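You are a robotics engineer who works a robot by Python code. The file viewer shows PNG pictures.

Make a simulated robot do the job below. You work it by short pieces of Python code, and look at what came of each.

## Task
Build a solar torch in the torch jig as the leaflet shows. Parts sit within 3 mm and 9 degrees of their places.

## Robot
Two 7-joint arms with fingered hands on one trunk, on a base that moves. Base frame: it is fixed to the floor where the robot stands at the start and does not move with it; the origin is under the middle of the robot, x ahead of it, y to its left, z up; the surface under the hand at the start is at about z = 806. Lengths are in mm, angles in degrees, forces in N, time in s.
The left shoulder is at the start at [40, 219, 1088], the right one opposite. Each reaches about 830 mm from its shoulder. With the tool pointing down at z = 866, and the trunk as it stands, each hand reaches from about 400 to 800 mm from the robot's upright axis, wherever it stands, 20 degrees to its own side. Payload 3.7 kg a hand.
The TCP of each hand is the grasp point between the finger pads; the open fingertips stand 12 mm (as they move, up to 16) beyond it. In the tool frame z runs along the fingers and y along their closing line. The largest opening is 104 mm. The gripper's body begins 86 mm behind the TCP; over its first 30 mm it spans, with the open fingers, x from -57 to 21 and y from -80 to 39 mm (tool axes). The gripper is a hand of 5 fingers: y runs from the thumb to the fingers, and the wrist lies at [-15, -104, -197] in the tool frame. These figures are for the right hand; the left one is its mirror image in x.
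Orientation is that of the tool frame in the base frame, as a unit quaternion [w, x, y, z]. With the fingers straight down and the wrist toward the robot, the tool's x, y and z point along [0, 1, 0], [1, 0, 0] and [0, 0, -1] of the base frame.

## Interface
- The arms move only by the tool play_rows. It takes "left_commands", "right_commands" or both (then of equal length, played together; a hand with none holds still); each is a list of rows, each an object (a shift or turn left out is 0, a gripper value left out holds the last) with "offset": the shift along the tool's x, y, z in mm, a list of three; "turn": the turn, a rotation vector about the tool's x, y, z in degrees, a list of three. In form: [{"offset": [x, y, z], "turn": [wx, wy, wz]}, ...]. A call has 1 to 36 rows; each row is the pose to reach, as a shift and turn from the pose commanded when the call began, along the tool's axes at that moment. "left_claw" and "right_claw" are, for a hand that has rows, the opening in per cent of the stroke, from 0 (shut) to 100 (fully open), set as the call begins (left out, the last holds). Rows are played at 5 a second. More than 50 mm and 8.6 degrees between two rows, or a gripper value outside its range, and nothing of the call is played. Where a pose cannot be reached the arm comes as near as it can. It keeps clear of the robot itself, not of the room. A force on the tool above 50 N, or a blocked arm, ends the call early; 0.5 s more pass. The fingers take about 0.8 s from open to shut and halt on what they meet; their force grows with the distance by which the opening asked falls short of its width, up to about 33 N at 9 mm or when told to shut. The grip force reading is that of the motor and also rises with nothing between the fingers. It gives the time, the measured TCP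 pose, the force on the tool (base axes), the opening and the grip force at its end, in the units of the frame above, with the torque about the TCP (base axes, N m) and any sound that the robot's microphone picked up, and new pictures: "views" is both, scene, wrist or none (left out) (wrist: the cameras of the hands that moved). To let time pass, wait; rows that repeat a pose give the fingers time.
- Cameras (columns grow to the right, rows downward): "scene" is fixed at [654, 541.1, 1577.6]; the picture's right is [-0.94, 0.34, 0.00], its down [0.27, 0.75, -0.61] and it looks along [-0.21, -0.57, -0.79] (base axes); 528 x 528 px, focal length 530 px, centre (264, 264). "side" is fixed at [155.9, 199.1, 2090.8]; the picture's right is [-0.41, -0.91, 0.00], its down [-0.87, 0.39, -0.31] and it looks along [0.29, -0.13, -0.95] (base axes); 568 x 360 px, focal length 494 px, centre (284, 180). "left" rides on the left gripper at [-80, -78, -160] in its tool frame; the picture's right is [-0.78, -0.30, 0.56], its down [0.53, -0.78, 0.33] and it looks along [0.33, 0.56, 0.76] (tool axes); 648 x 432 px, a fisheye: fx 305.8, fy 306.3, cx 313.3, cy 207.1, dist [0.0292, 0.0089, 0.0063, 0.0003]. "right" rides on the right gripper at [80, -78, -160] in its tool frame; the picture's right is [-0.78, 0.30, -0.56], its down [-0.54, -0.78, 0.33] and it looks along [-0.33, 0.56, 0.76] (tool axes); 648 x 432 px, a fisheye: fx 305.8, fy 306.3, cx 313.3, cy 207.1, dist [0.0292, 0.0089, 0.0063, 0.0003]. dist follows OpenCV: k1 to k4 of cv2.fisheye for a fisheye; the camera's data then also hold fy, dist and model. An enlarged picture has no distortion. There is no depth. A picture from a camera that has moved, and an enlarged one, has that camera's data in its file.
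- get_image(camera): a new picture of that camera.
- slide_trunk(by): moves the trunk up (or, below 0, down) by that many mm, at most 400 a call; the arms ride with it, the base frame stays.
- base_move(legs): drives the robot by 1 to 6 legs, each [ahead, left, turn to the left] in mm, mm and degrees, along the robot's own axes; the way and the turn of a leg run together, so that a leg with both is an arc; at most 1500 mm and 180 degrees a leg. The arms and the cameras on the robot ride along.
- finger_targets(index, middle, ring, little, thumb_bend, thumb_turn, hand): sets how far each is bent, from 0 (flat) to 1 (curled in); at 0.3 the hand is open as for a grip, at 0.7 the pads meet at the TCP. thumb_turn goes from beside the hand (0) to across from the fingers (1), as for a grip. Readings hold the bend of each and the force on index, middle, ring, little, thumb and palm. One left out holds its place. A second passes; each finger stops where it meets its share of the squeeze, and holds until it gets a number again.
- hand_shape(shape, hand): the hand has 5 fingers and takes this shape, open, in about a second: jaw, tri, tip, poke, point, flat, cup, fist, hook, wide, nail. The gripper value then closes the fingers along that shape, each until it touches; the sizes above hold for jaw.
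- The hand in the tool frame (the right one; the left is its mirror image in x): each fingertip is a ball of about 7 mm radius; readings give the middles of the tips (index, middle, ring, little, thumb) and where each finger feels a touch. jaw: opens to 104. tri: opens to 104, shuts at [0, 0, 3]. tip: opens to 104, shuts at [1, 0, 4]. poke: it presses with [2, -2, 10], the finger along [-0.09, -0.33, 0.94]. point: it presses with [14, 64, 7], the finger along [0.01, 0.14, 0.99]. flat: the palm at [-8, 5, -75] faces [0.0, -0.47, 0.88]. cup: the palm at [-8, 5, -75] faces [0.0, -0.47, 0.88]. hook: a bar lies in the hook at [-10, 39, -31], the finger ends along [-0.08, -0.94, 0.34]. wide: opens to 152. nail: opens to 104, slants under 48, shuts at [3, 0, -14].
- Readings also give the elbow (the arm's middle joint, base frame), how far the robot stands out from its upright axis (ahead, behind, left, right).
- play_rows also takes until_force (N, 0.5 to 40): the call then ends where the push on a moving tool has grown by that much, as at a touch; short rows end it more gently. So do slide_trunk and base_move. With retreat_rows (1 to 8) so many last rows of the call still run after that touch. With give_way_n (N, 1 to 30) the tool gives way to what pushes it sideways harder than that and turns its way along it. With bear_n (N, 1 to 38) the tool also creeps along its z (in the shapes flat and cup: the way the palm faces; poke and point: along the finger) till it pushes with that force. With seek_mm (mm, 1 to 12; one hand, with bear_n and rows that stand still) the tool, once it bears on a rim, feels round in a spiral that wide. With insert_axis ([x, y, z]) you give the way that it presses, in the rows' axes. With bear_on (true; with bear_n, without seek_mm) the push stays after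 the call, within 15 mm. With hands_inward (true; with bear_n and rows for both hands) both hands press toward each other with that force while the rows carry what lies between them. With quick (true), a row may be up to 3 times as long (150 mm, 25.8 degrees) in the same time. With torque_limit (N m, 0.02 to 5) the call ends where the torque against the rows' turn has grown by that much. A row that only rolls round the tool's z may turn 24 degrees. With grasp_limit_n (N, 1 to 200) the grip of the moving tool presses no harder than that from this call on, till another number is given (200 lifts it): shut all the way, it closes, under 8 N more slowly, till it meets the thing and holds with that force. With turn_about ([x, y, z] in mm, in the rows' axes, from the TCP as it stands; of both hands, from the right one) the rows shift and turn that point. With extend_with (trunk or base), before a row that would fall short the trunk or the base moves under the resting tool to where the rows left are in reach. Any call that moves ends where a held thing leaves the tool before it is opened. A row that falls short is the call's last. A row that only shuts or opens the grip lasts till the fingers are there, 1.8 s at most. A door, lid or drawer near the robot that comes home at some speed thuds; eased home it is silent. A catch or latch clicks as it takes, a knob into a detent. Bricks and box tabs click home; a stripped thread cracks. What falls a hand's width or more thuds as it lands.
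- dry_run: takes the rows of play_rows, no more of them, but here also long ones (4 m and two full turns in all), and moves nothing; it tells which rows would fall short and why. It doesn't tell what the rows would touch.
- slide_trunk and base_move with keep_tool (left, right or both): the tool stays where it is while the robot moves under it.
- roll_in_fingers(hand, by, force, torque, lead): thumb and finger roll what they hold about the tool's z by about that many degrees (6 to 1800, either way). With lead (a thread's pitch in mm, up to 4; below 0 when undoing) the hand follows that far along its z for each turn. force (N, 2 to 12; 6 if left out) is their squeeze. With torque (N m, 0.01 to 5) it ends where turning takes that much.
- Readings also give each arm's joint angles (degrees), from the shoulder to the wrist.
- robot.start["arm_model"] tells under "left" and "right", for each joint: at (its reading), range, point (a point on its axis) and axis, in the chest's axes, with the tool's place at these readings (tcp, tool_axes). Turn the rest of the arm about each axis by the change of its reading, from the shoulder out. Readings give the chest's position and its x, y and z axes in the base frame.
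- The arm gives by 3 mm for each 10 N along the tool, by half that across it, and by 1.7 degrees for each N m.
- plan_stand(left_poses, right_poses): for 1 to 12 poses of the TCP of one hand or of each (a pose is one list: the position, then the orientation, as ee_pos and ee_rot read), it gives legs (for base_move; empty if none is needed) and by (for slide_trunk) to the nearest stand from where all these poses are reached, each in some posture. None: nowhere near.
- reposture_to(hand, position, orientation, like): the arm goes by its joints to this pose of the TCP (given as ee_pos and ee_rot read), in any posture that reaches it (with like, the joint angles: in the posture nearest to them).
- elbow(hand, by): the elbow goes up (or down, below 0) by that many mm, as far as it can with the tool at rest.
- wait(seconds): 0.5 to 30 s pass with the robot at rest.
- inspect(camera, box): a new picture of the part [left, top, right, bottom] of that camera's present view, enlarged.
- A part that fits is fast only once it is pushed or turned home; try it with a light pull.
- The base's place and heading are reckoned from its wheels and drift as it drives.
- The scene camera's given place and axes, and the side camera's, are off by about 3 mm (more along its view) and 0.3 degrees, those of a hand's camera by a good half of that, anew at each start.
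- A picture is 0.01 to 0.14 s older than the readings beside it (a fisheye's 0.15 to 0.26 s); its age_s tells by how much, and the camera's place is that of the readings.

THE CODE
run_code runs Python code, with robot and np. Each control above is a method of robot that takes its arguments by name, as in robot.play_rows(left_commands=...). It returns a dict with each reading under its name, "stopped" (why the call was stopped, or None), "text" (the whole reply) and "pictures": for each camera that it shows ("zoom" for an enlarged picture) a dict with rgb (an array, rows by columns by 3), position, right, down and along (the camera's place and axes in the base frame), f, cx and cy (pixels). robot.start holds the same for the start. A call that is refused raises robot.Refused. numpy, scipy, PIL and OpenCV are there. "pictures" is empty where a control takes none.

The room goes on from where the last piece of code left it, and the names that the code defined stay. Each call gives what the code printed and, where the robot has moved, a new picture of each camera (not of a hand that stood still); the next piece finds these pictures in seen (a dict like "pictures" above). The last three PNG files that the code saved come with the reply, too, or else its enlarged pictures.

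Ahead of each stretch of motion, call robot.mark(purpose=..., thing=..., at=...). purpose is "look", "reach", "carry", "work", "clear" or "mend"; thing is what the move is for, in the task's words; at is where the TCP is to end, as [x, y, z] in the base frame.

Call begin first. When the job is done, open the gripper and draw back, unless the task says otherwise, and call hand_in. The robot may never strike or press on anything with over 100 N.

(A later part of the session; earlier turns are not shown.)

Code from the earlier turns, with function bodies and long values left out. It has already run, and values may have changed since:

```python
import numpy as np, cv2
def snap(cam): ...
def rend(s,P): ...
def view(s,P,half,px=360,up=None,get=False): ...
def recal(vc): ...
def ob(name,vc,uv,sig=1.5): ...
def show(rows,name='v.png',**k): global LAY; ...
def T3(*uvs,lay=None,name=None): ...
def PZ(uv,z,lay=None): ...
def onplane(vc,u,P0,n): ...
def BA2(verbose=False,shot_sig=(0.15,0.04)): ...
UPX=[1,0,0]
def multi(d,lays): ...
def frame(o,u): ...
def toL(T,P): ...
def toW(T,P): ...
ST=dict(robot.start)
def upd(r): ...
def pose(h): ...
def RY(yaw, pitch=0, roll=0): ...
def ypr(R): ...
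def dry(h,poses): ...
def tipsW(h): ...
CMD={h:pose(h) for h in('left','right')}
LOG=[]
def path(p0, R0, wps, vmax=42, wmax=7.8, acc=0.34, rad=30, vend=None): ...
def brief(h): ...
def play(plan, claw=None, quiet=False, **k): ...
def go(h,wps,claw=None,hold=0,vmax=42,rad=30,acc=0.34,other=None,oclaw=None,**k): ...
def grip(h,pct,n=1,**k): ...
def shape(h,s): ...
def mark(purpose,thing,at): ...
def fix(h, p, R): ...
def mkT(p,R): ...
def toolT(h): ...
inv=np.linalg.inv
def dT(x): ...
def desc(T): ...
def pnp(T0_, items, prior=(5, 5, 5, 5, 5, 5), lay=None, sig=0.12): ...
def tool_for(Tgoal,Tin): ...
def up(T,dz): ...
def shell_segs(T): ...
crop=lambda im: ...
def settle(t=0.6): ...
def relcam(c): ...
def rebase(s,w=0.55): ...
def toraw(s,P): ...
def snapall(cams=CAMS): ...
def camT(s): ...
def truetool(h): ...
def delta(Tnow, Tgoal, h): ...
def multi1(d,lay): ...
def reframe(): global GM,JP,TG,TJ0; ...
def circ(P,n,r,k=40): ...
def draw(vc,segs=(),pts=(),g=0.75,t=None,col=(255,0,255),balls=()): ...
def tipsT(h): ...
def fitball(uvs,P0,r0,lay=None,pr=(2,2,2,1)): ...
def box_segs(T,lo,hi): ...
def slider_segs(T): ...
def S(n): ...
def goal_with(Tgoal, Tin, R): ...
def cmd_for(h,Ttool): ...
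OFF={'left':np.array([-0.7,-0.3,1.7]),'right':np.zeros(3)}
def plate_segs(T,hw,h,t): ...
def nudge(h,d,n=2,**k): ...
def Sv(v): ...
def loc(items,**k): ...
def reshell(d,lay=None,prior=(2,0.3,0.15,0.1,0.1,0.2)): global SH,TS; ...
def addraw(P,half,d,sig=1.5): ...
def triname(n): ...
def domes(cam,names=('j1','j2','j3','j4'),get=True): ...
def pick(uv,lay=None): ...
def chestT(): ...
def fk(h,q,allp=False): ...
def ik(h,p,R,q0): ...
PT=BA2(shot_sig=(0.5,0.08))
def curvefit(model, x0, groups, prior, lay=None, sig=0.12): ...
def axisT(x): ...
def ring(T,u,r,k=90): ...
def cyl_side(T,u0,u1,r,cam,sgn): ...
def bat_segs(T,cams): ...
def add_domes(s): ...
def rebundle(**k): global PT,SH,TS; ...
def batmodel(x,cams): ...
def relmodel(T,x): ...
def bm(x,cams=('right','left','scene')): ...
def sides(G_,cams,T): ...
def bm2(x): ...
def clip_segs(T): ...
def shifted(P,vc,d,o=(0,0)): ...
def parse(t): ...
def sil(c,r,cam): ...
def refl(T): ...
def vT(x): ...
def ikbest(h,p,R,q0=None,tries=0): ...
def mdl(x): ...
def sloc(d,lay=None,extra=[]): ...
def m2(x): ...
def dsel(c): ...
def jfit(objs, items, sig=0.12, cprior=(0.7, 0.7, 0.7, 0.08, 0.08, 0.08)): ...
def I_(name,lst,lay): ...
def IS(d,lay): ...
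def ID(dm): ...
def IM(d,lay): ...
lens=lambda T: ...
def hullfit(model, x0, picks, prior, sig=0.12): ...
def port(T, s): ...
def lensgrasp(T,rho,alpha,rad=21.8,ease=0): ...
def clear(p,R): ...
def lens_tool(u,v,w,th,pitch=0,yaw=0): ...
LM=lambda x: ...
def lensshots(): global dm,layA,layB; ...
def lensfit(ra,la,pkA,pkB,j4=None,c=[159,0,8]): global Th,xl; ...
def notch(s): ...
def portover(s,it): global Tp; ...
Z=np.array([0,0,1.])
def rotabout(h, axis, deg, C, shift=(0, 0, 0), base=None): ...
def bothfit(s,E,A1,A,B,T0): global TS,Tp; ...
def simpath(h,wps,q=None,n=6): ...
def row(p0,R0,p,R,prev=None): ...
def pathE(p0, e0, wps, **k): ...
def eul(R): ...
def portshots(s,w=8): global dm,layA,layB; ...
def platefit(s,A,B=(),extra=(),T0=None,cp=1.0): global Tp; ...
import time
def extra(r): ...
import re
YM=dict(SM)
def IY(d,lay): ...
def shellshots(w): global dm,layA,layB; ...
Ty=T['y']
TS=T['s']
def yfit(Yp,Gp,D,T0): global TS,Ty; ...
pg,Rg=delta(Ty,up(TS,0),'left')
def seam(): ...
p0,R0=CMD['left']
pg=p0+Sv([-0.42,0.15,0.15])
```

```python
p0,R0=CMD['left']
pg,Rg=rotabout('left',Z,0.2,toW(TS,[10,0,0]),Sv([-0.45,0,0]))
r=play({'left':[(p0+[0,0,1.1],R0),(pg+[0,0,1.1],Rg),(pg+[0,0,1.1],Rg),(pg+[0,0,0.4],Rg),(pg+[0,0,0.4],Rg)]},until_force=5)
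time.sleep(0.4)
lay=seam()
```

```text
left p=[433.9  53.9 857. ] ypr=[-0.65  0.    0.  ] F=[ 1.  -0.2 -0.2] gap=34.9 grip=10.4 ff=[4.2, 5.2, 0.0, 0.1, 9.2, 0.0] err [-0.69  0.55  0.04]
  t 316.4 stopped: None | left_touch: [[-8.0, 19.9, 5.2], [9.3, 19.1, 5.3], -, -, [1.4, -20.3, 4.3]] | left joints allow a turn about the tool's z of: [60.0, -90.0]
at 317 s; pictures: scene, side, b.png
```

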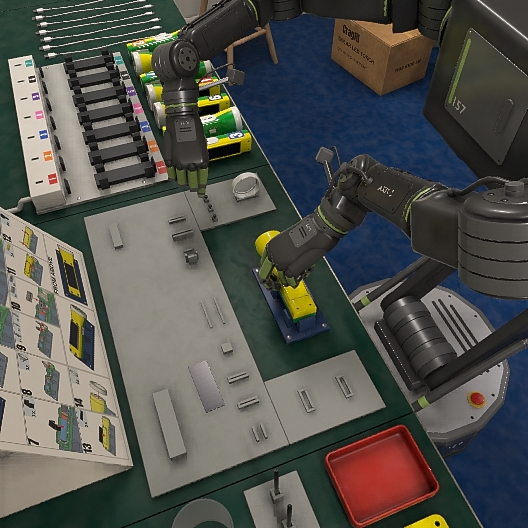

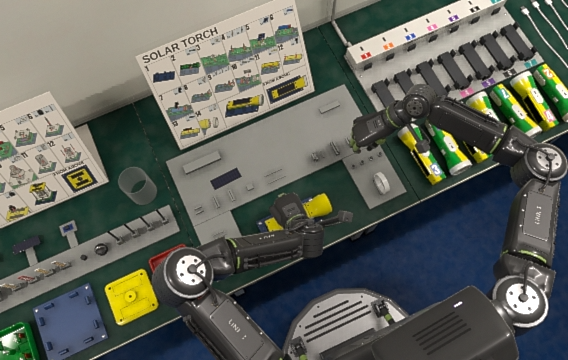

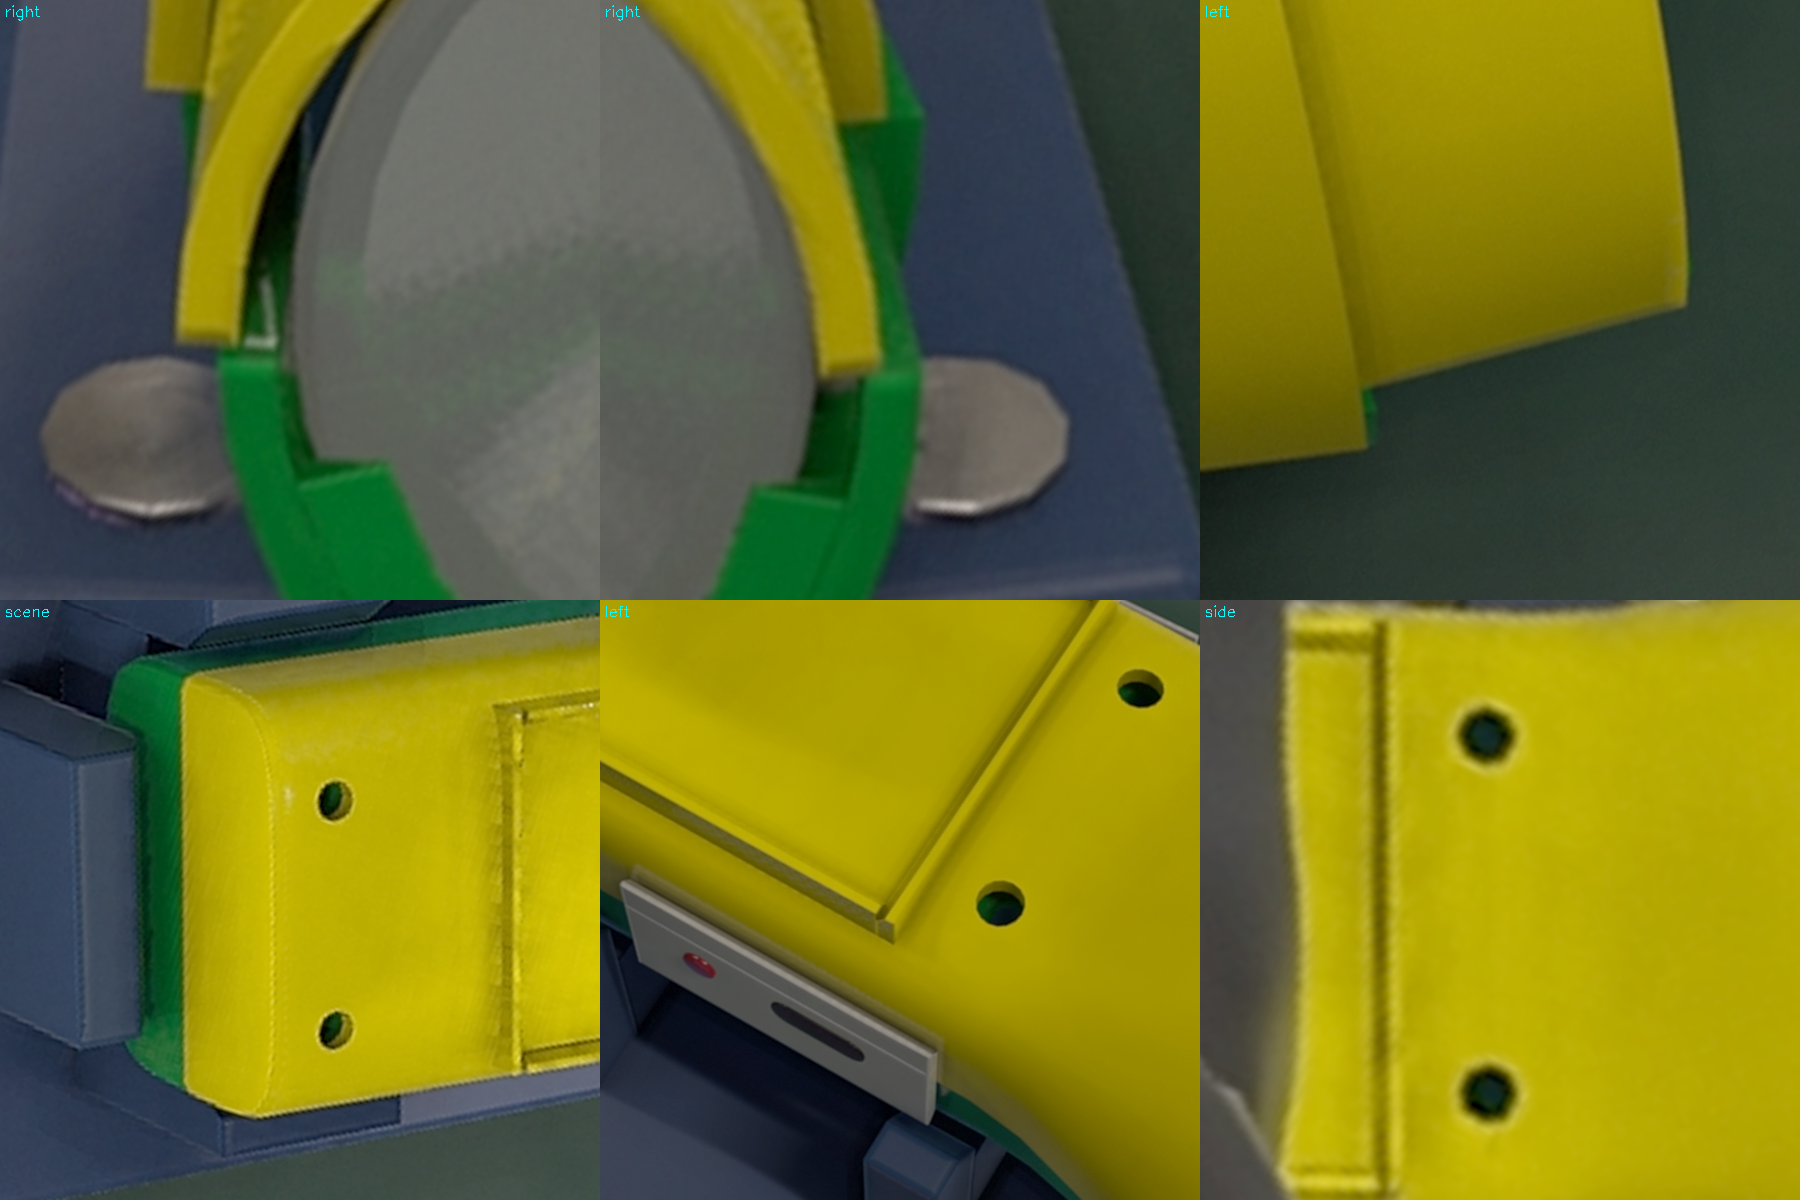

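```python
p0,R0=CMD['left']; pg=p0+Sv([0.05,0.7,-0.1])
r=play({'left':[(pg,R0),(pg,R0)]},until_force=5)
time.sleep(0.4)
lay=seam()
```

```text
left p=[436.   53.4 856.7] ypr=[-0.65  0.    0.  ] F=[-0.7 -0.1  1.6] gap=35.0 grip=10.0 ff=[4.3, 4.9, 0.0, 0.0, 10.1, 0.0] err [ 0.71  0.09 -0.16]
  t 317.9 stopped: None | left_touch: [[-8.8, 19.3, 5.6], [10.0, 18.0, 4.7], -, -, [0.4, -21.9, 4.0]] | left joints allow a turn about the tool's z of: [60.0, -90.0]
at 318 s; pictures: scene, side, b.png
```

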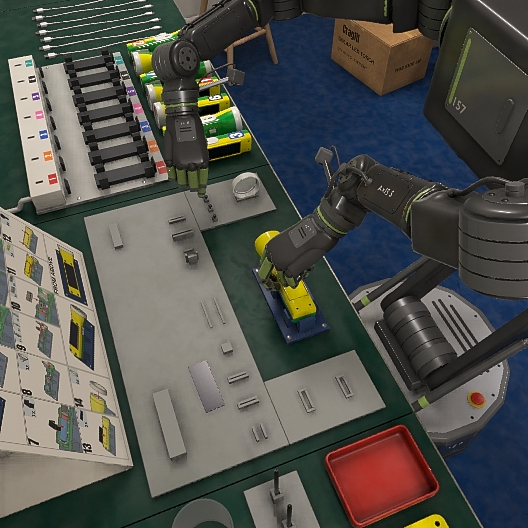

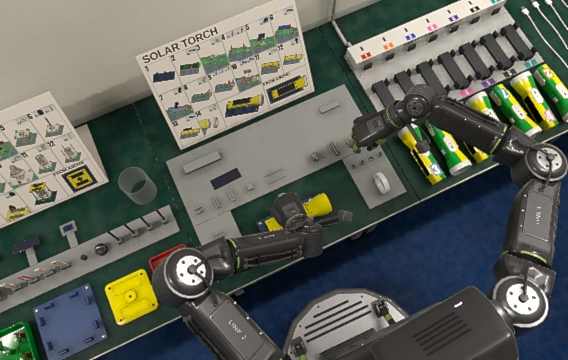

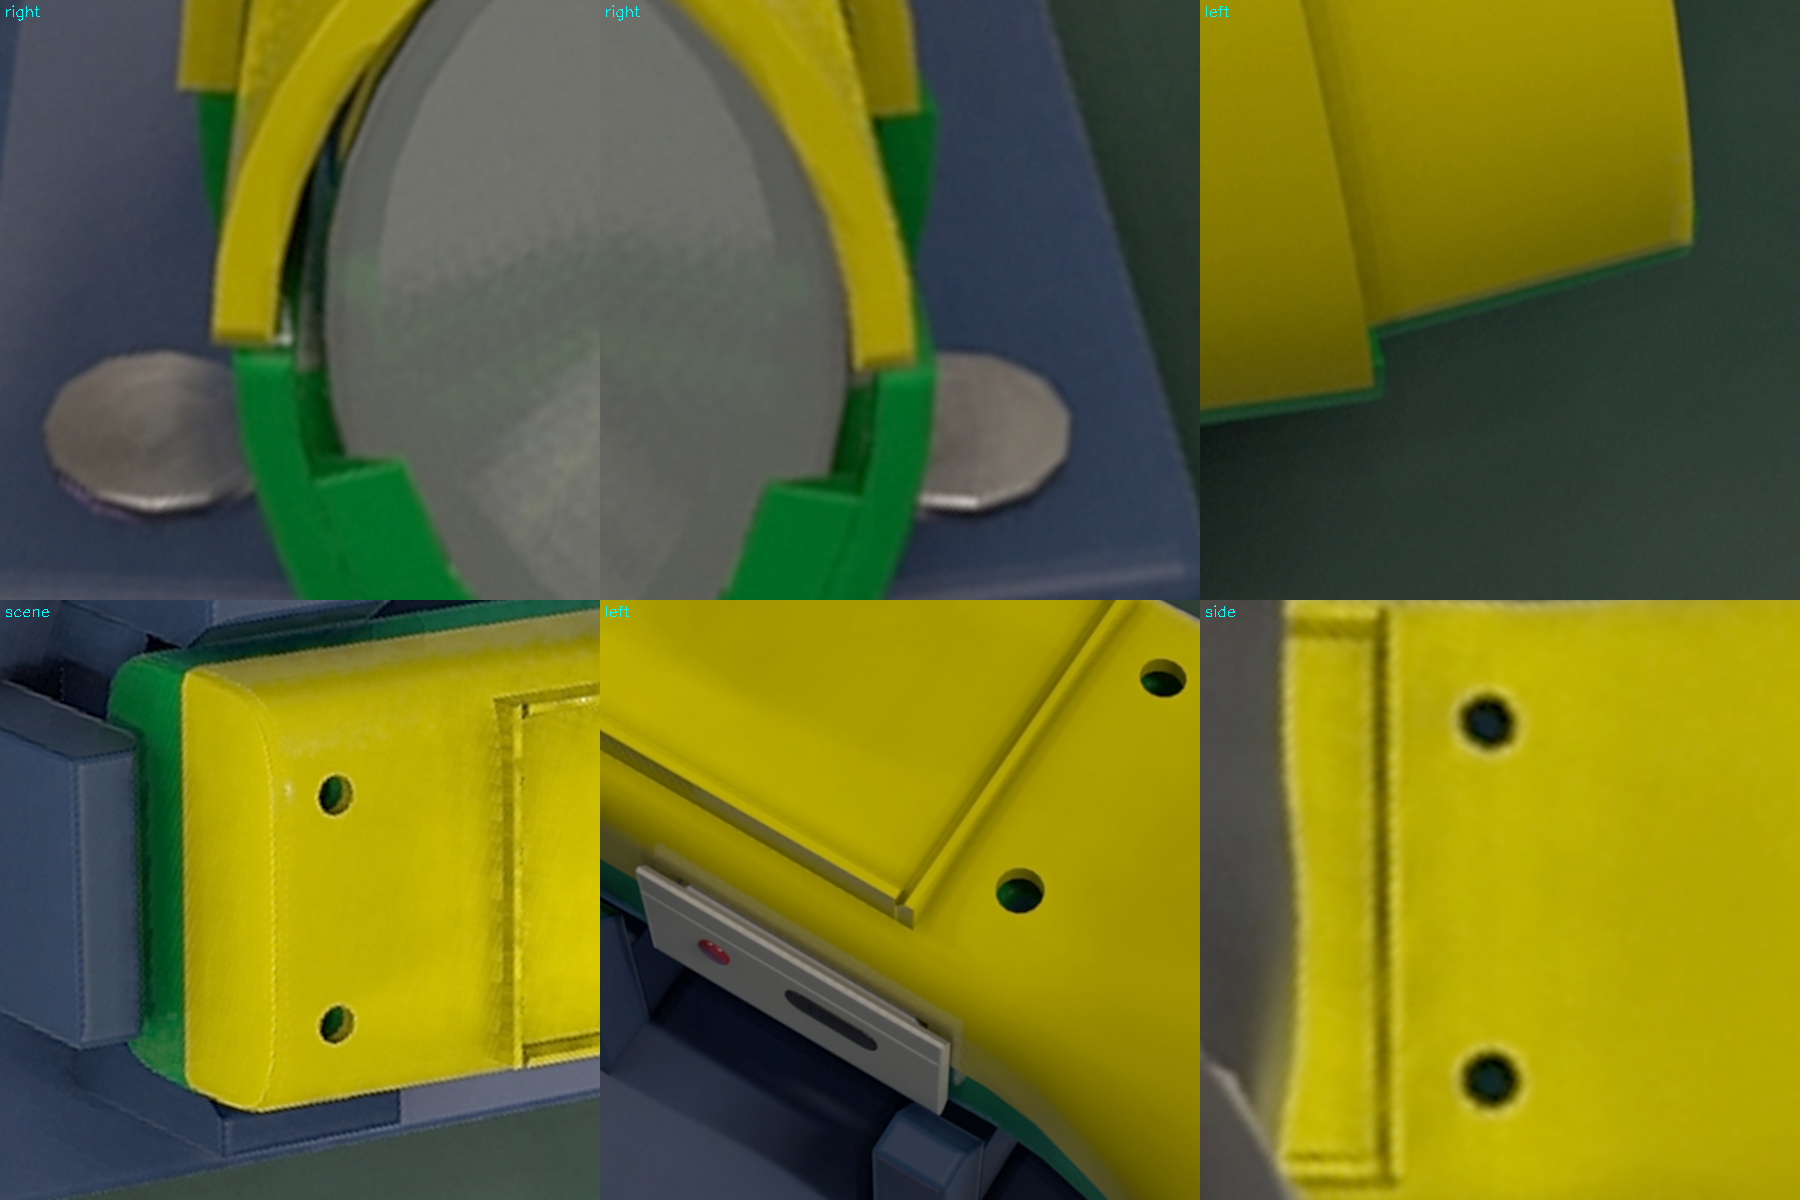

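```python
rows=[[view('right',PT[n]-[0,0,5],11,480,Z,get=True) for n in ('r1','r2','r3','r4')],
      [view('scene',PT[n]-[0,0,5],11,480,Z,get=True) for n in ('r1','r2','r3','r4')],
      [view('side',PT[n]-[0,0,5],11,480,UPX,get=True) for n in ('r1','r2')]+[view('left',PT[n]-[0,0,5],11,480,Z,get=True) for n in ('r1','r2')]]
layP=show(rows,'a.png')
layQ=show([[view('scene',[612,176,808],56,950,UPX,get=True),view('side',[612,176,808],56,950,UPX,get=True)]],'b.png')
```

```text
at 318 s; pictures: a.png, b.png
```

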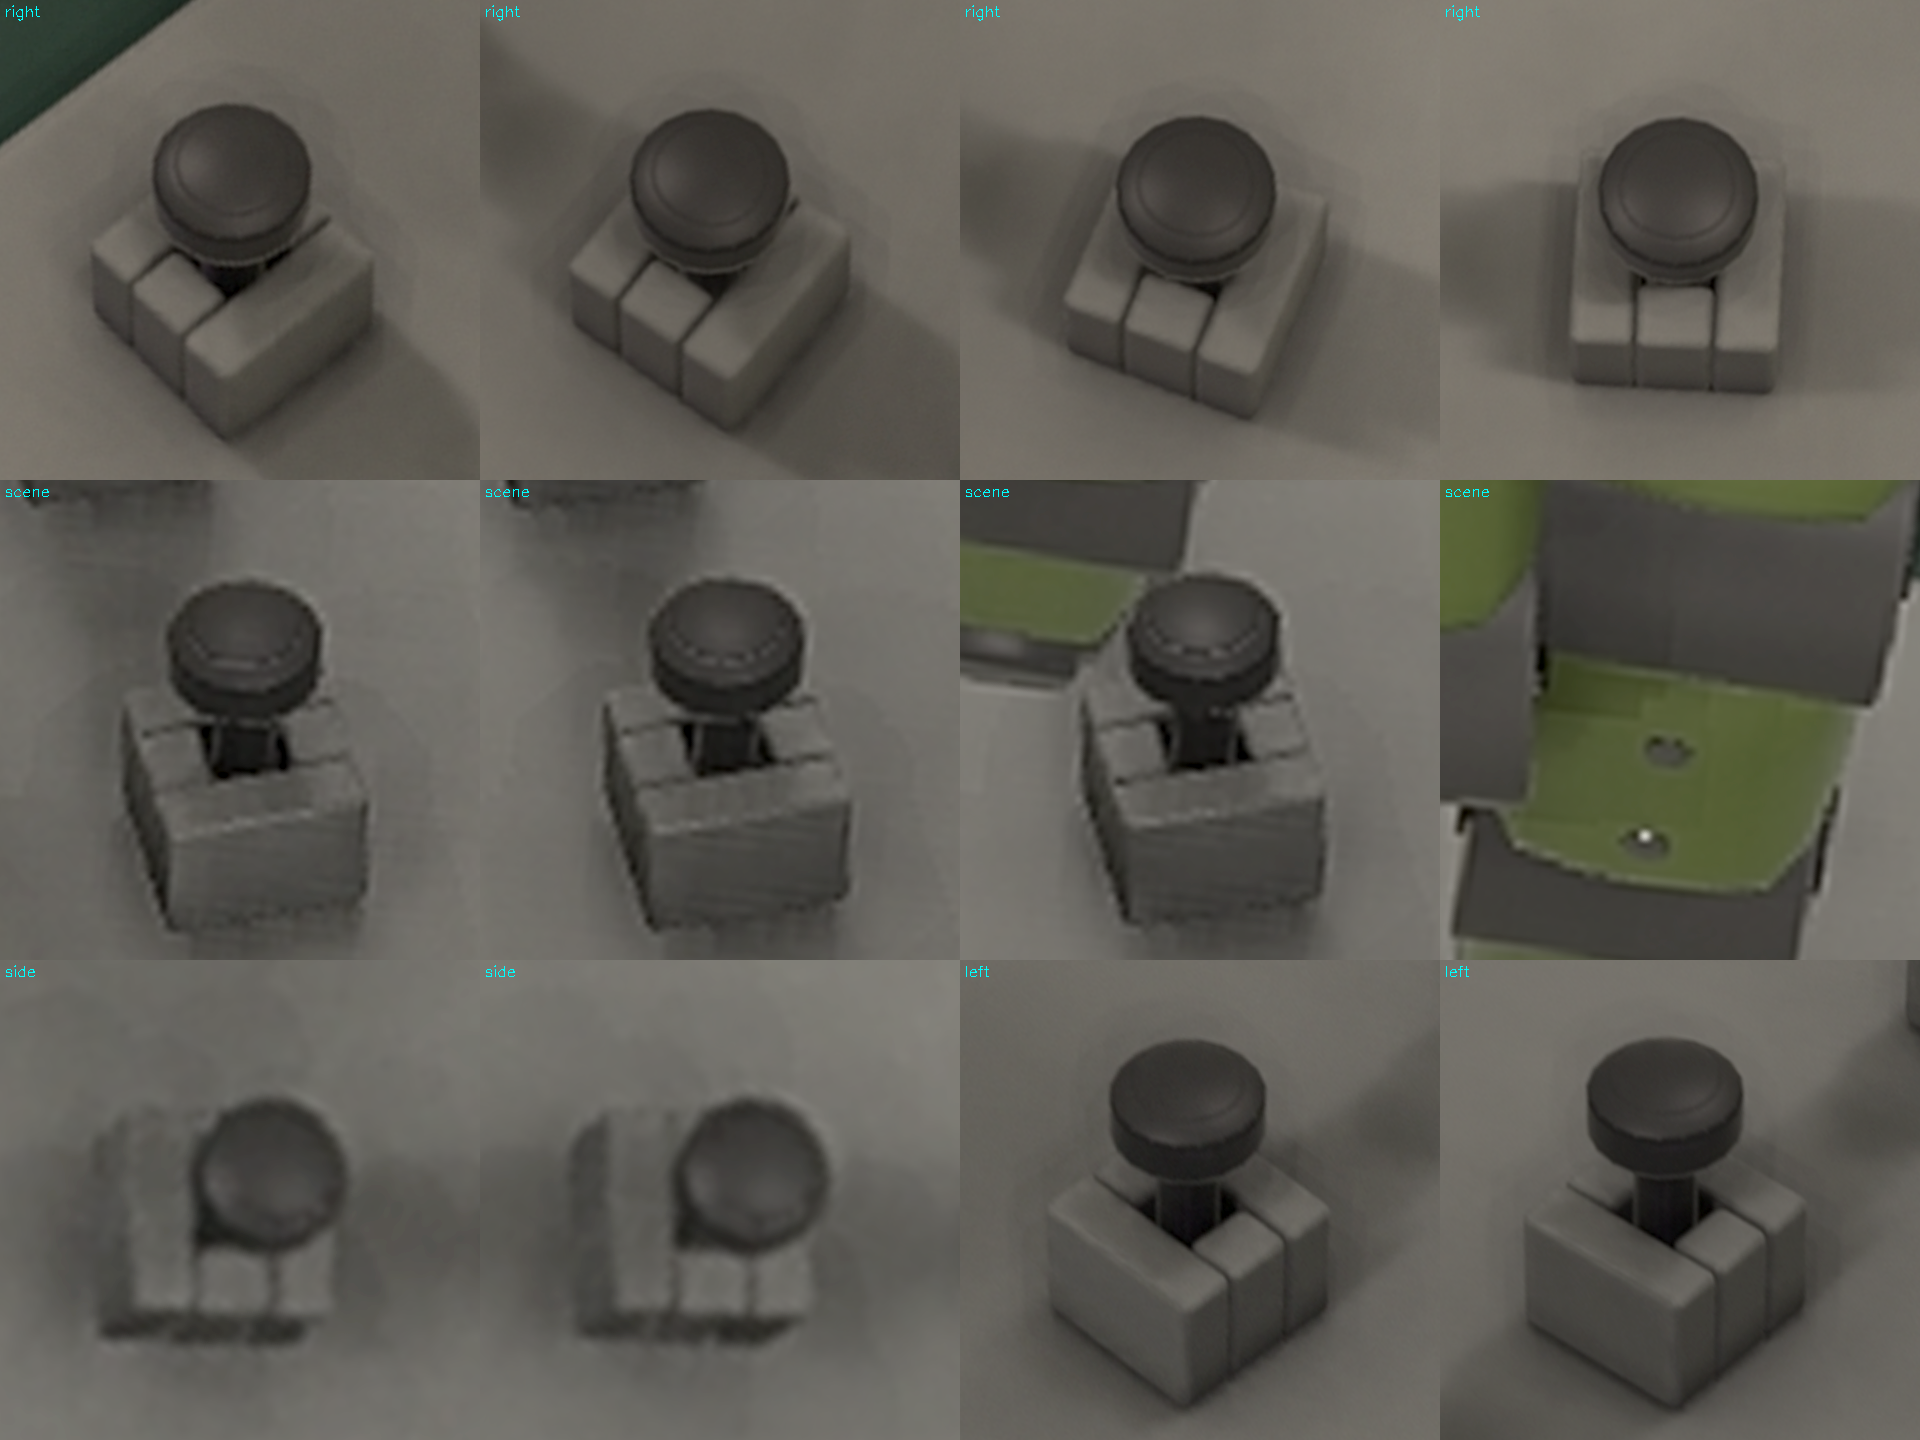

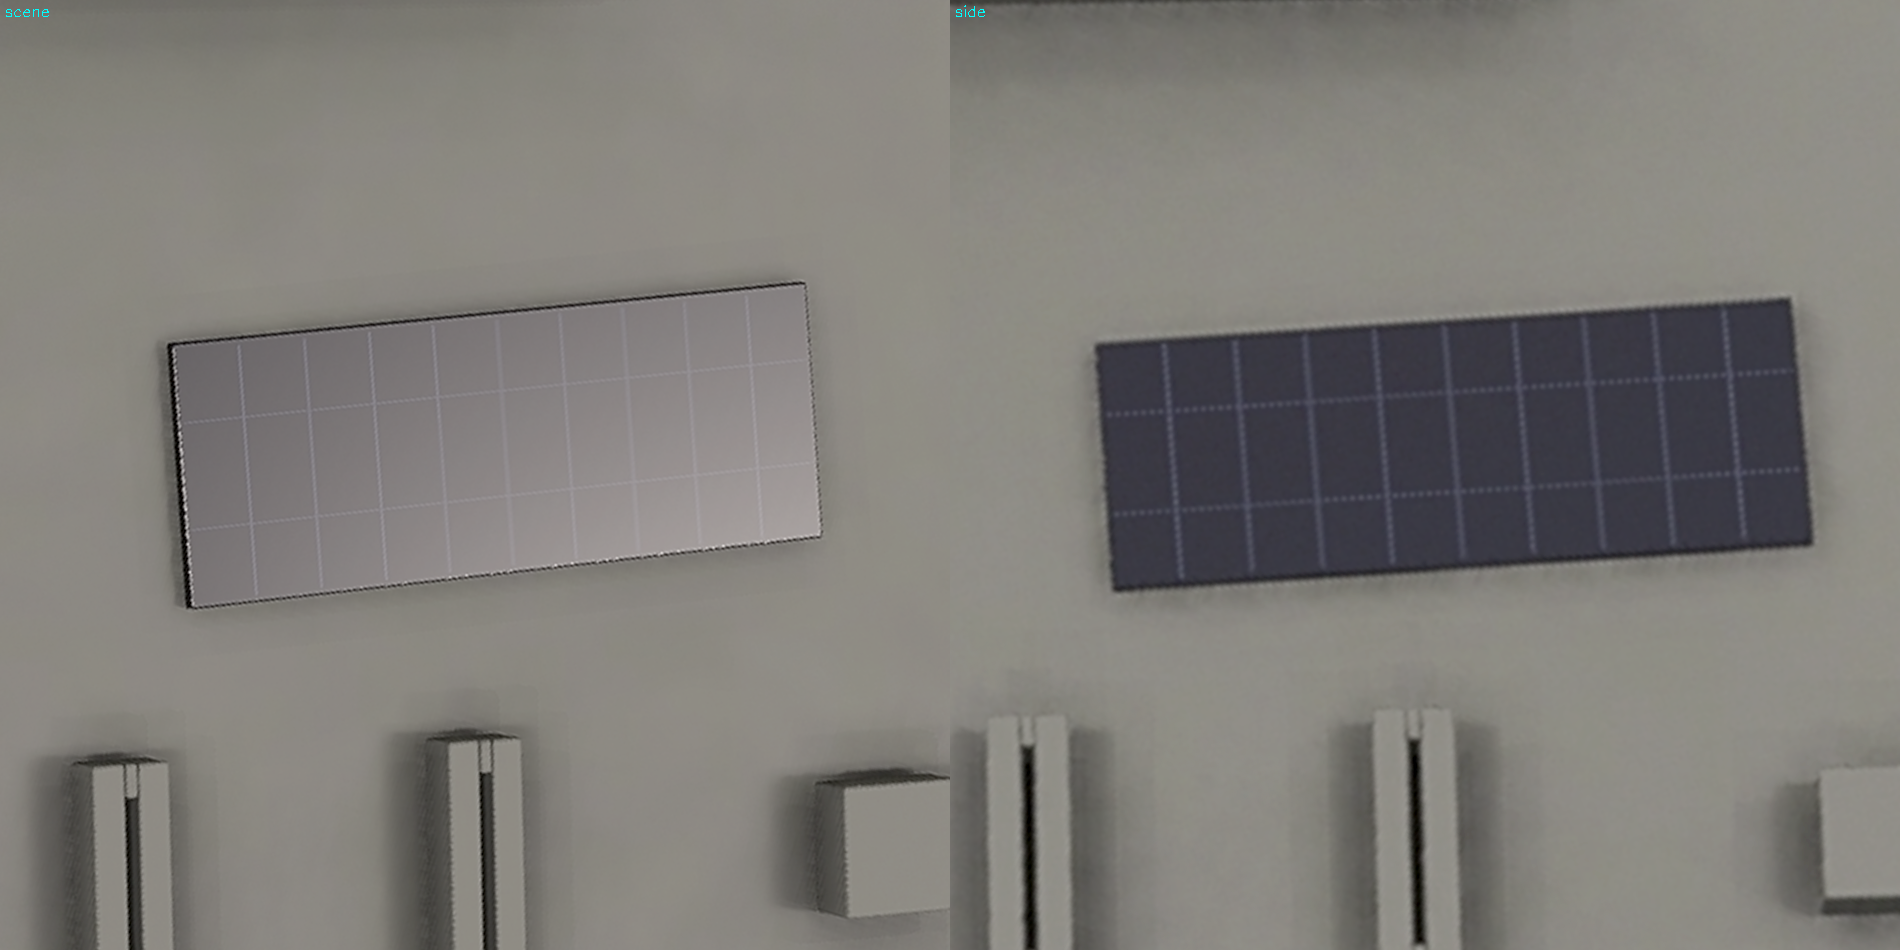

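```python
for h in ('left','right'):
  G={}
  for t in LOG:
    m=re.search(h+r'_shape: (\w+)',t); g=re.search(h+r'_finger_gap: ([\d.\-]+)',t); f=re.search(h+r'_fingertips: (.*)',t)
    if m and g and f and m.group(1)=='tip': G.setdefault(int(float(g.group(1))//3),[]).append(np.r_[float(g.group(1)),np.array(eval(f.group(1)))[[0,4]].ravel()])
  for k in sorted(G)[:7]: print(h,len(G[k]),np.mean(G[k],0))
# pins: centre of the head's top rim
P={}
for n,us in {'r1':[(232,172),(244,636),(273,1173),(1188,1096)],'r2':[(710,182),(727,635),(756,1172),(1665,1094)],'r3':[(1196,189),(1204,629)],'r4':[(1678,193)]}.items(): P[n]=us
it=[(n,(0,0,0),pick(u,layP)) for n,us in P.items() for u in us]
T=jfit({n:(mkT(PT[n],np.eye(3)),(1,1,1 if n!='r4' else 0.3,1,1,1)) for n in P},it,cprior=(1,1,1,.1,.1,.1))
for n in P: print(n,T[n][:3,3],PT[n])
PIN={n:T[n][:3,3].copy() for n in P}
for a,b in [((174,346),(1096,344)),((806,284),(1790,298)),((822,537),(1813,544)),((191,608),(1115,590))]: print(T3(a,b,lay=layQ))
print(T3((167,345),(1096,348),lay=layQ), PZ((167,344),807,layQ),PZ((186,606),807,layQ))
```

```text
left 54 [ 0.5  -1.44  5.83  4.17 -0.33 -7.9   3.01]
left 1 [  4.7  -0.7  10.1   4.7  -0.1 -10.7   2.9]
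left 26 [  6.48  -1.08  10.92   4.42   0.22 -11.44   2.85]
left 3 [  9.67  -1.1   10.57   4.17  -0.17 -12.9    2.6 ]
left 5 [ 12.66  -0.28  13.36   4.42   0.22 -15.06   2.86]
left 2 [ 17.6   0.2  16.2   3.2  -0.6 -17.    2.4]
left 1 [ 19.2  -1.2  12.2   1.6  -0.9 -14.8   2.4]
right 18 [ 0.03  1.83  4.83  3.71  0.28 -7.97  3.28]
right 1 [  5.3   1.5   9.6   3.6   1.6 -10.7   2.4]
right 11 [  7.69   1.26  11.21   4.35   0.35 -13.88   3.33]
right 51 [ 11.29  -0.01  13.3    4.96   0.53 -15.84   4.2 ]
right 18 [ 13.49   0.93  14.05   4.4   -0.   -13.84   3.38]
right 1 [ 15.6   1.6  15.1   3.7   0.1 -16.6   2.8]
right 1 [ 20.4  -0.5  18.4   4.1  -0.7 -17.4   3.1]
 shot left [ 0.4   0.78 -0.17 -0.02  0.02  0.03]
 shot right [-0.3   0.33  0.24 -0.02  0.    0.02]
  r1 d [-0.17  0.03  0.63  0.    0.    0.  ] sd [0.08 0.12 0.19 1.   1.   1.  ]
  r2 d [-0.21  0.09  0.66  0.    0.    0.  ] sd [0.08 0.13 0.19 1.   1.   1.  ]
  r3 d [-0.15 -0.1   0.74 -0.   -0.   -0.  ] sd [0.1  0.2  0.23 1.   1.   1.  ]
  r4 d [ 0.21 -0.16  0.01  0.    0.    0.  ] sd [0.22 0.3  0.3  1.   1.   1.  ]
 res [0.02 0.02 0.03 0.03 0.04 0.1  0.15 0.04 0.06 0.06 0.  ]
r1 [ 503.24 -159.08  820.96] [ 503.41 -159.11  820.33]
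r2 [ 503.96 -187.06  820.73] [ 504.17 -187.15  820.08]
r3 [ 504.62 -214.95  820.71] [ 504.77 -214.85  819.97]
r4 [ 505.6  -242.94  819.89] [ 505.39 -242.78  819.89]
(array([627.77, 214.91, 809.12]), array([0., 0.]))
(array([634.08, 132.74, 809.39]), array([0.05, 0.05]))
(array([603.49, 130.28, 808.88]), array([0.13, 0.13]))
(array([597.37, 212.42, 808.15]), array([0.02, 0.02]))
(array([627.88, 214.97, 807.3 ]), array([0.06, 0.06])) [627.94 214.89 807.  ] [597.52 212.58 807.  ]
at 318 s; pictures: none, as the robot has not moved
```

```python
PIN={'r1':np.array([503.24,-159.08,820.85]),'r2':np.array([503.96,-187.06,820.85]),'r3':np.array([504.62,-214.95,820.85]),'r4':np.array([505.3,-242.9,820.85])}
RP=RY(1,-1.5,0); PINT=np.array([0.85,-0.65,4.1])   # head's top rim centre in the tool
pg=PIN['r1']-RP@PINT+[0,0,1.5]; print(pg)
pc,Rc=CMD['left']
mark('clear','yellow upper shell',pc+[0,0,50])
grip('left',54,n=1)
pl=path(pc,Rc,[(pc+[0,0,52],Rc,14),((635,330,895),RY(4.3,0,0))],rad=22)
pr=[CMD['right']]*4+path(*CMD['right'],[(pg+[0,0,30],RP),(pg,RP,8)],rad=12)
print(len(pl),len(pr),dry('left',pl)[:60],dry('right',pr)[:60])
mark('reach','push pin 1',pg)
r=play({'left':pl,'right':pr},{'right':14})
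time.sleep(0.4)
def pinshots(P,cams=('right','scene','side'),half=17,px=640,name='a.png'):
    snapall(); return show([[view(c,P,half,px,UPX if c=='side' else Z,get=True) for c in cams]],name)
lay=pinshots(PIN['r1']-[0,0,2])
layS=show([[view('scene',toW(TS,[5,0,12]),28,640,UPX,get=True),view('scene',toW(TS,[135,0,12]),42,640,UPX,get=True),view('right',toW(TS,[135,0,12]),42,640,UPX,get=True)],
           [view('side',toW(TS,[5,0,12]),28,640,UPX,get=True),view('side',toW(TS,[135,0,12]),42,640,UPX,get=True),view('left',[615,172,808],55,640,UPX,get=True)]],'b.png')
```

```text
[ 503.8  -159.92  826.47]
left p=[435.6  53.3 855.8] ypr=[-0.65  0.    0.  ] F=[-0.7  0.1  0.5] gap=56.7 grip=0.2 ff=[0.0, 0.0, 0.0, 0.1, 0.1, 0.1] err [ 0.31 -0.01 -1.06]
  t 319.4 stopped: None | left_mean force: [-0.21, -0.02, 0.73] | right_mean force: [-0.1, -0.08, 0.21] | left joints allow a turn about the tool's z of: [60.0, -90.0]
14 20 every row is in reach
left fingertips at the last pose, as n every row is in reach
right fingertips at the last pose, as 
left p=[635.5 328.5 893.1] ypr=[ 4.05 -0.16 -0.17] F=[ 0.6 -0.4  0.2] gap=56.7 grip=0.0 ff=[0.1, 0.1, 0.1, 0.0, 0.1, 0.1] err [ 0.5 -1.5 -1.9]
right p=[ 503.8 -161.9  823. ] ypr=[ 1.13 -1.94 -0.02] F=[-0.1  0.6 -0.2] gap=11.5 grip=0.0 ff=[0.0, 0.0, 0.0, 0.0, 0.0, 0.1] err [ 0.   -1.98 -3.47]
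  t 324.5 stopped: None | left joints allow a turn about the tool's z of: [70.0, -100.0] | right joints allow a turn about the tool's z of: [120.0, -210.0]
at 325 s; pictures: scene, right, left, side, a.png, b.png
```

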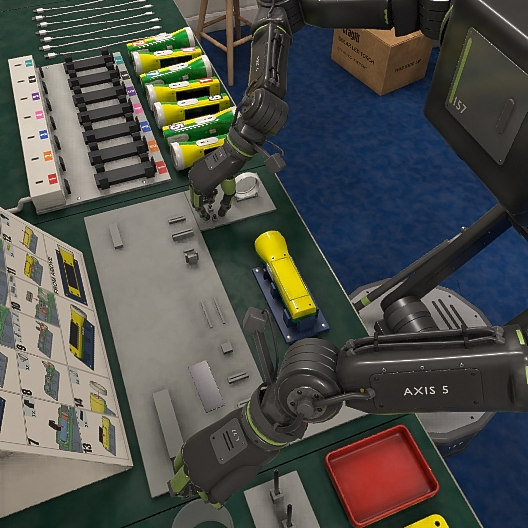

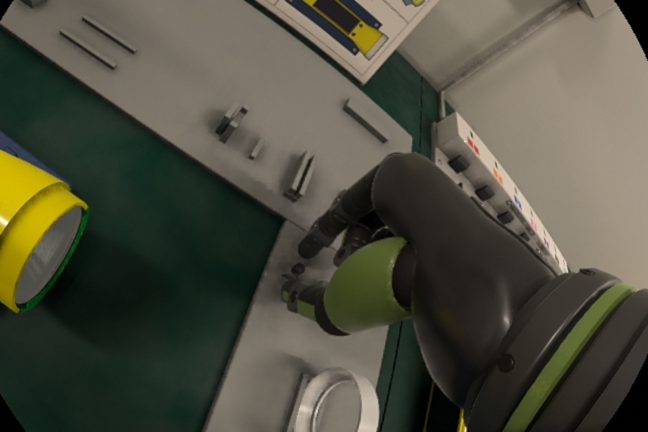

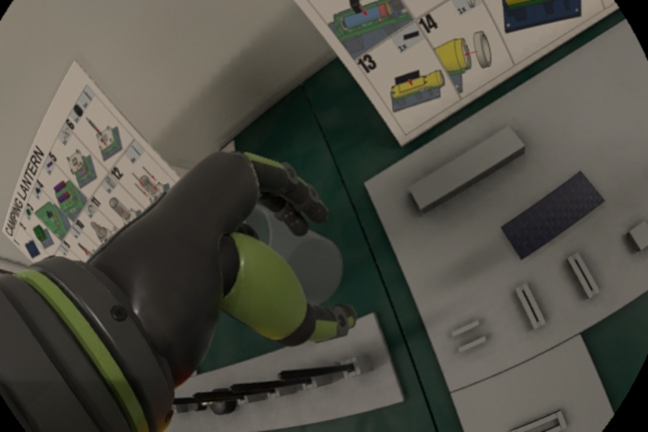

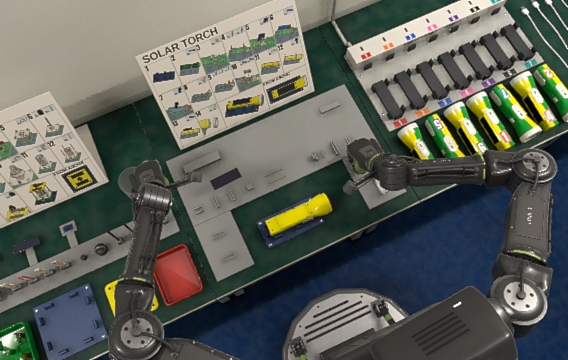

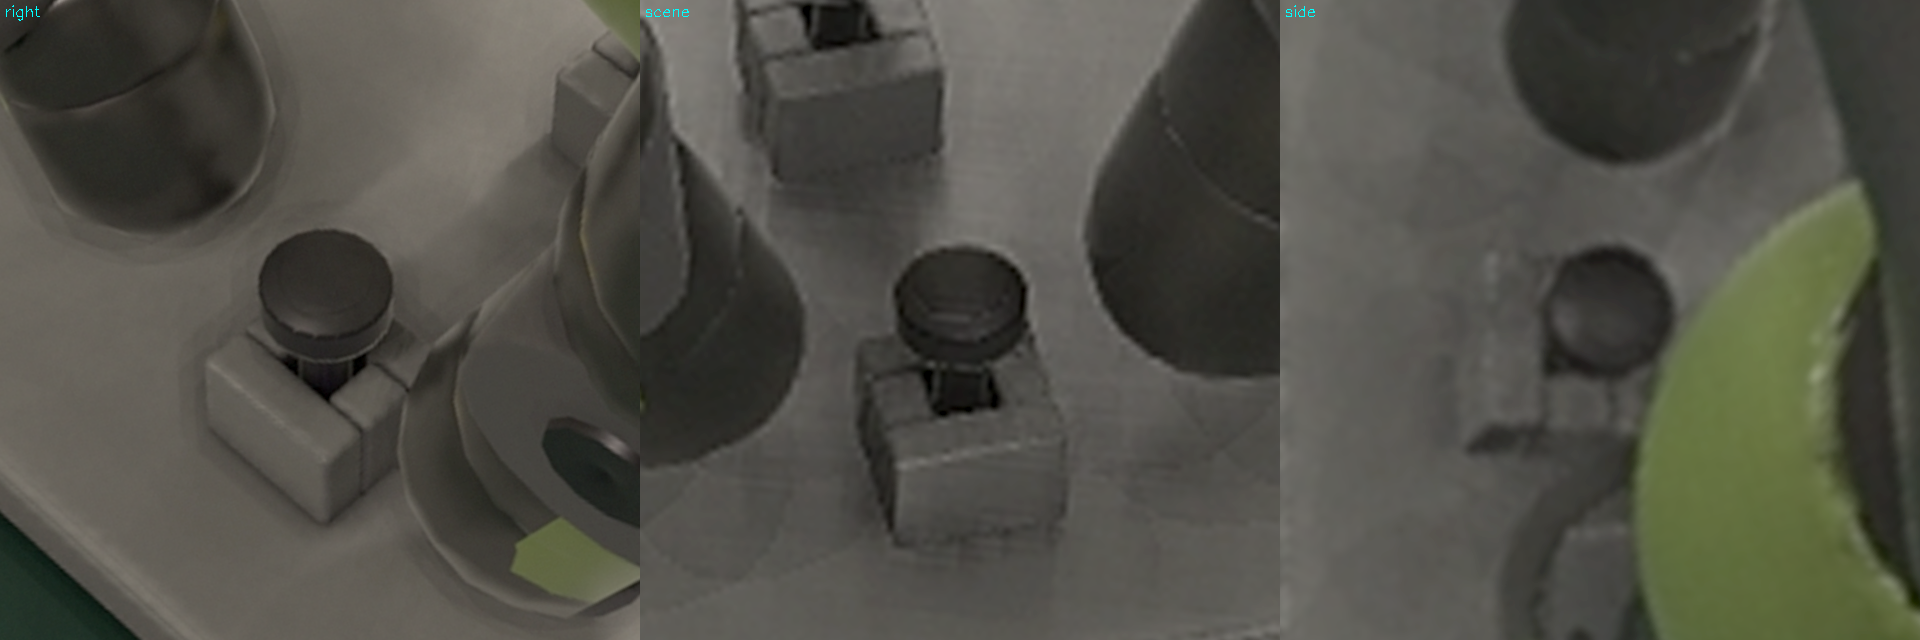

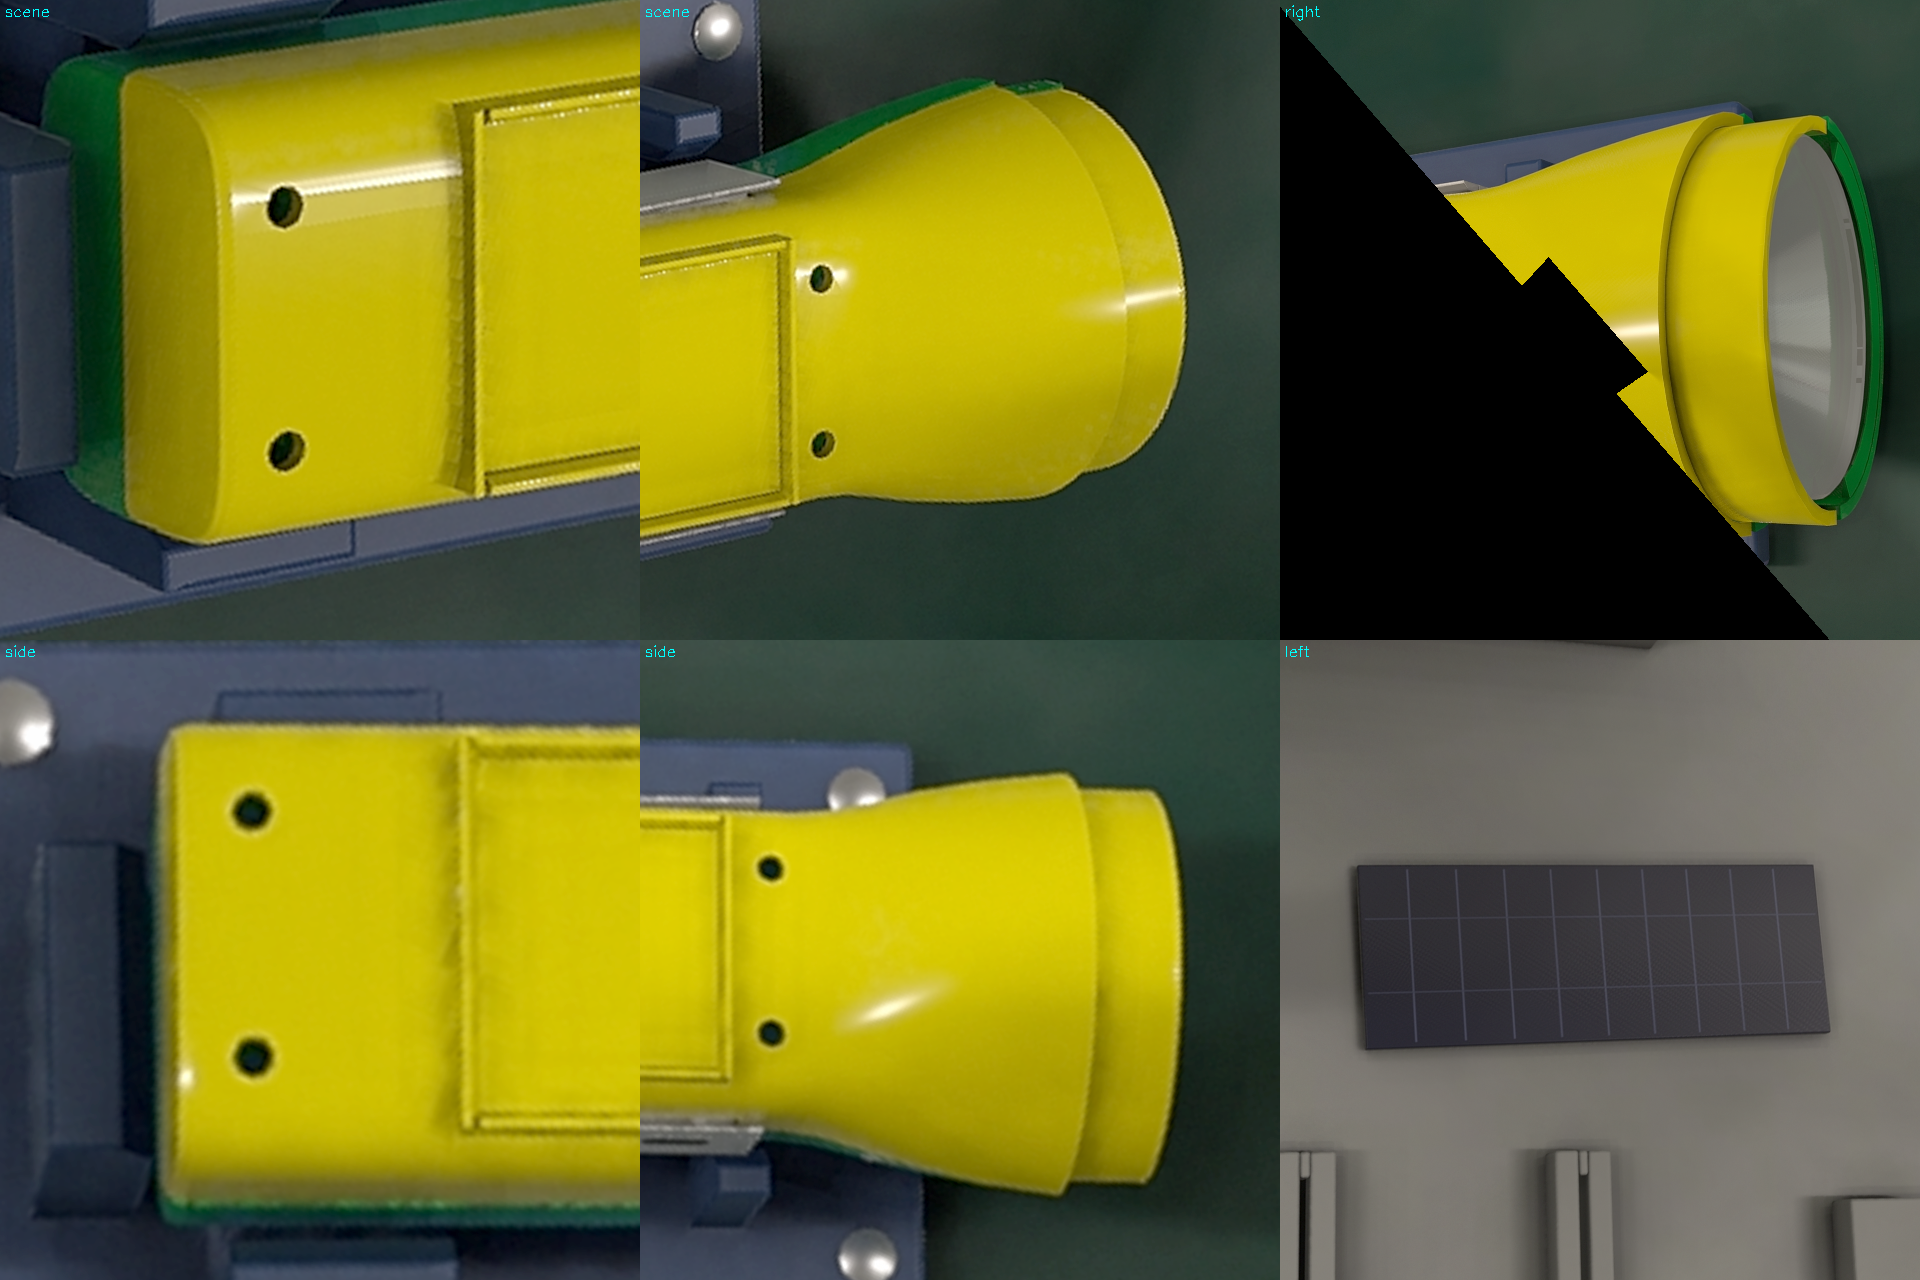

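```python
it=IY({'rf':[(286,206),(252,811)],'rn':[(287,451),(253,1057)],'ff':[(822,278),(770,869)],'fn':[(822,443),(771,1033)]},layS)
T=jfit({'y':(TS,(2,2,0.5,1,0.3,1))},it); TY=T['y']; print(desc(TY),desc(inv(TS)@TY))
for n,us in {'rf':[(286,206),(252,811)],'rn':[(287,451),(253,1057)],'ff':[(822,278),(770,869)],'fn':[(822,443),(771,1033)]}.items(): print(n,T3(*us,lay=layS),toW(TY,YM[n]))
it=[('pin',(0,0,0),pick(u,lay)) for u in [(326,283),(961,296),(1609,311)]]+[('i',(0,0,0),pick(u,lay)) for u in [(152,110),(679,339),(1628,40)]]
T=jfit({'pin':(mkT(PIN['r1'],np.eye(3)),(0.2,0.2,0.2,1,1,1)),'i':(mkT(tipsT('right')[0],np.eye(3)),(3,3,3,1,1,1))},it,cprior=(1.2,1.2,1.2,.1,.1,.1))
print('pin',T['pin'][:3,3],'index-pin',T['i'][:3,3]-T['pin'][:3,3],'model tips',tipsT('right')[[0,4]]-T['pin'][:3,3],ST['right_fingertips'],OFF)
print('pin in tool',toL(truetool('right'),T['pin'][:3,3]))
show([[recal(l[2]) for l in lay]],'a.png',balls=[(tipsT('right')[0],6.7),(tipsT('right')[4],8.1)])
```

```text
y d [-1.22  1.39  0.3   0.22  0.13 -0.76] sd [0.07 0.14 0.15 0.45 0.09 0.05]
 res [0.01 0.02 0.06 0.09 0.07 0.09 0.08 0.07]
p=[432.71 117.67 842.72] rot=[  0.47  -0.38 -89.48] p=[-1.22  1.39  0.3 ] rot=[ 0.22  0.13 -0.76]
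rf (array([443.55, 117.73, 859.29]), array([0.01, 0.01])) [443.56 117.76 859.32]
rn (array([421.57, 117.64, 859.31]), array([0.02, 0.02])) [421.56 117.56 859.12]
ff (array([444.49,   7.44, 859.25]), array([0.06, 0.06])) [444.55   7.46 859.23]
fn (array([422.61,   7.23, 858.91]), array([0.04, 0.04])) [422.55   7.26 859.02]
 shot right [-0.99  0.11  0.36 -0.   -0.03 -0.01]
  pin d [-0.04  0.07 -0.08 -0.    0.    0.  ] sd [0.08 0.1  0.15 1.   1.   1.  ]
  i d [-0.76  1.04  0.68  0.    0.    0.  ] sd [0.1  0.15 0.27 1.   1.   1.  ]
 res [0.09 0.   0.05 0.1  0.25 0.12]
pin [ 503.2  -159.01  820.77] index-pin [15.2  -1.25 -0.93] model tips [[ 15.75  -1.62  -2.55]
 [-15.27  -1.62  -2.59]] [[0.0, 15.0, 5.3], [-9.2, -4.6, -46.8], [-24.7, -7.9, -56.3], [-36.3, -7.7, -61.9], [0.6, -16.0, 4.3]] {'left': array([-0.38, -0.14, -0.36]), 'right': array([-0.01, -1.  , -3.45])}
pin in tool [ 1.92 -0.63  2.23]
at 325 s; pictures: a.png
```

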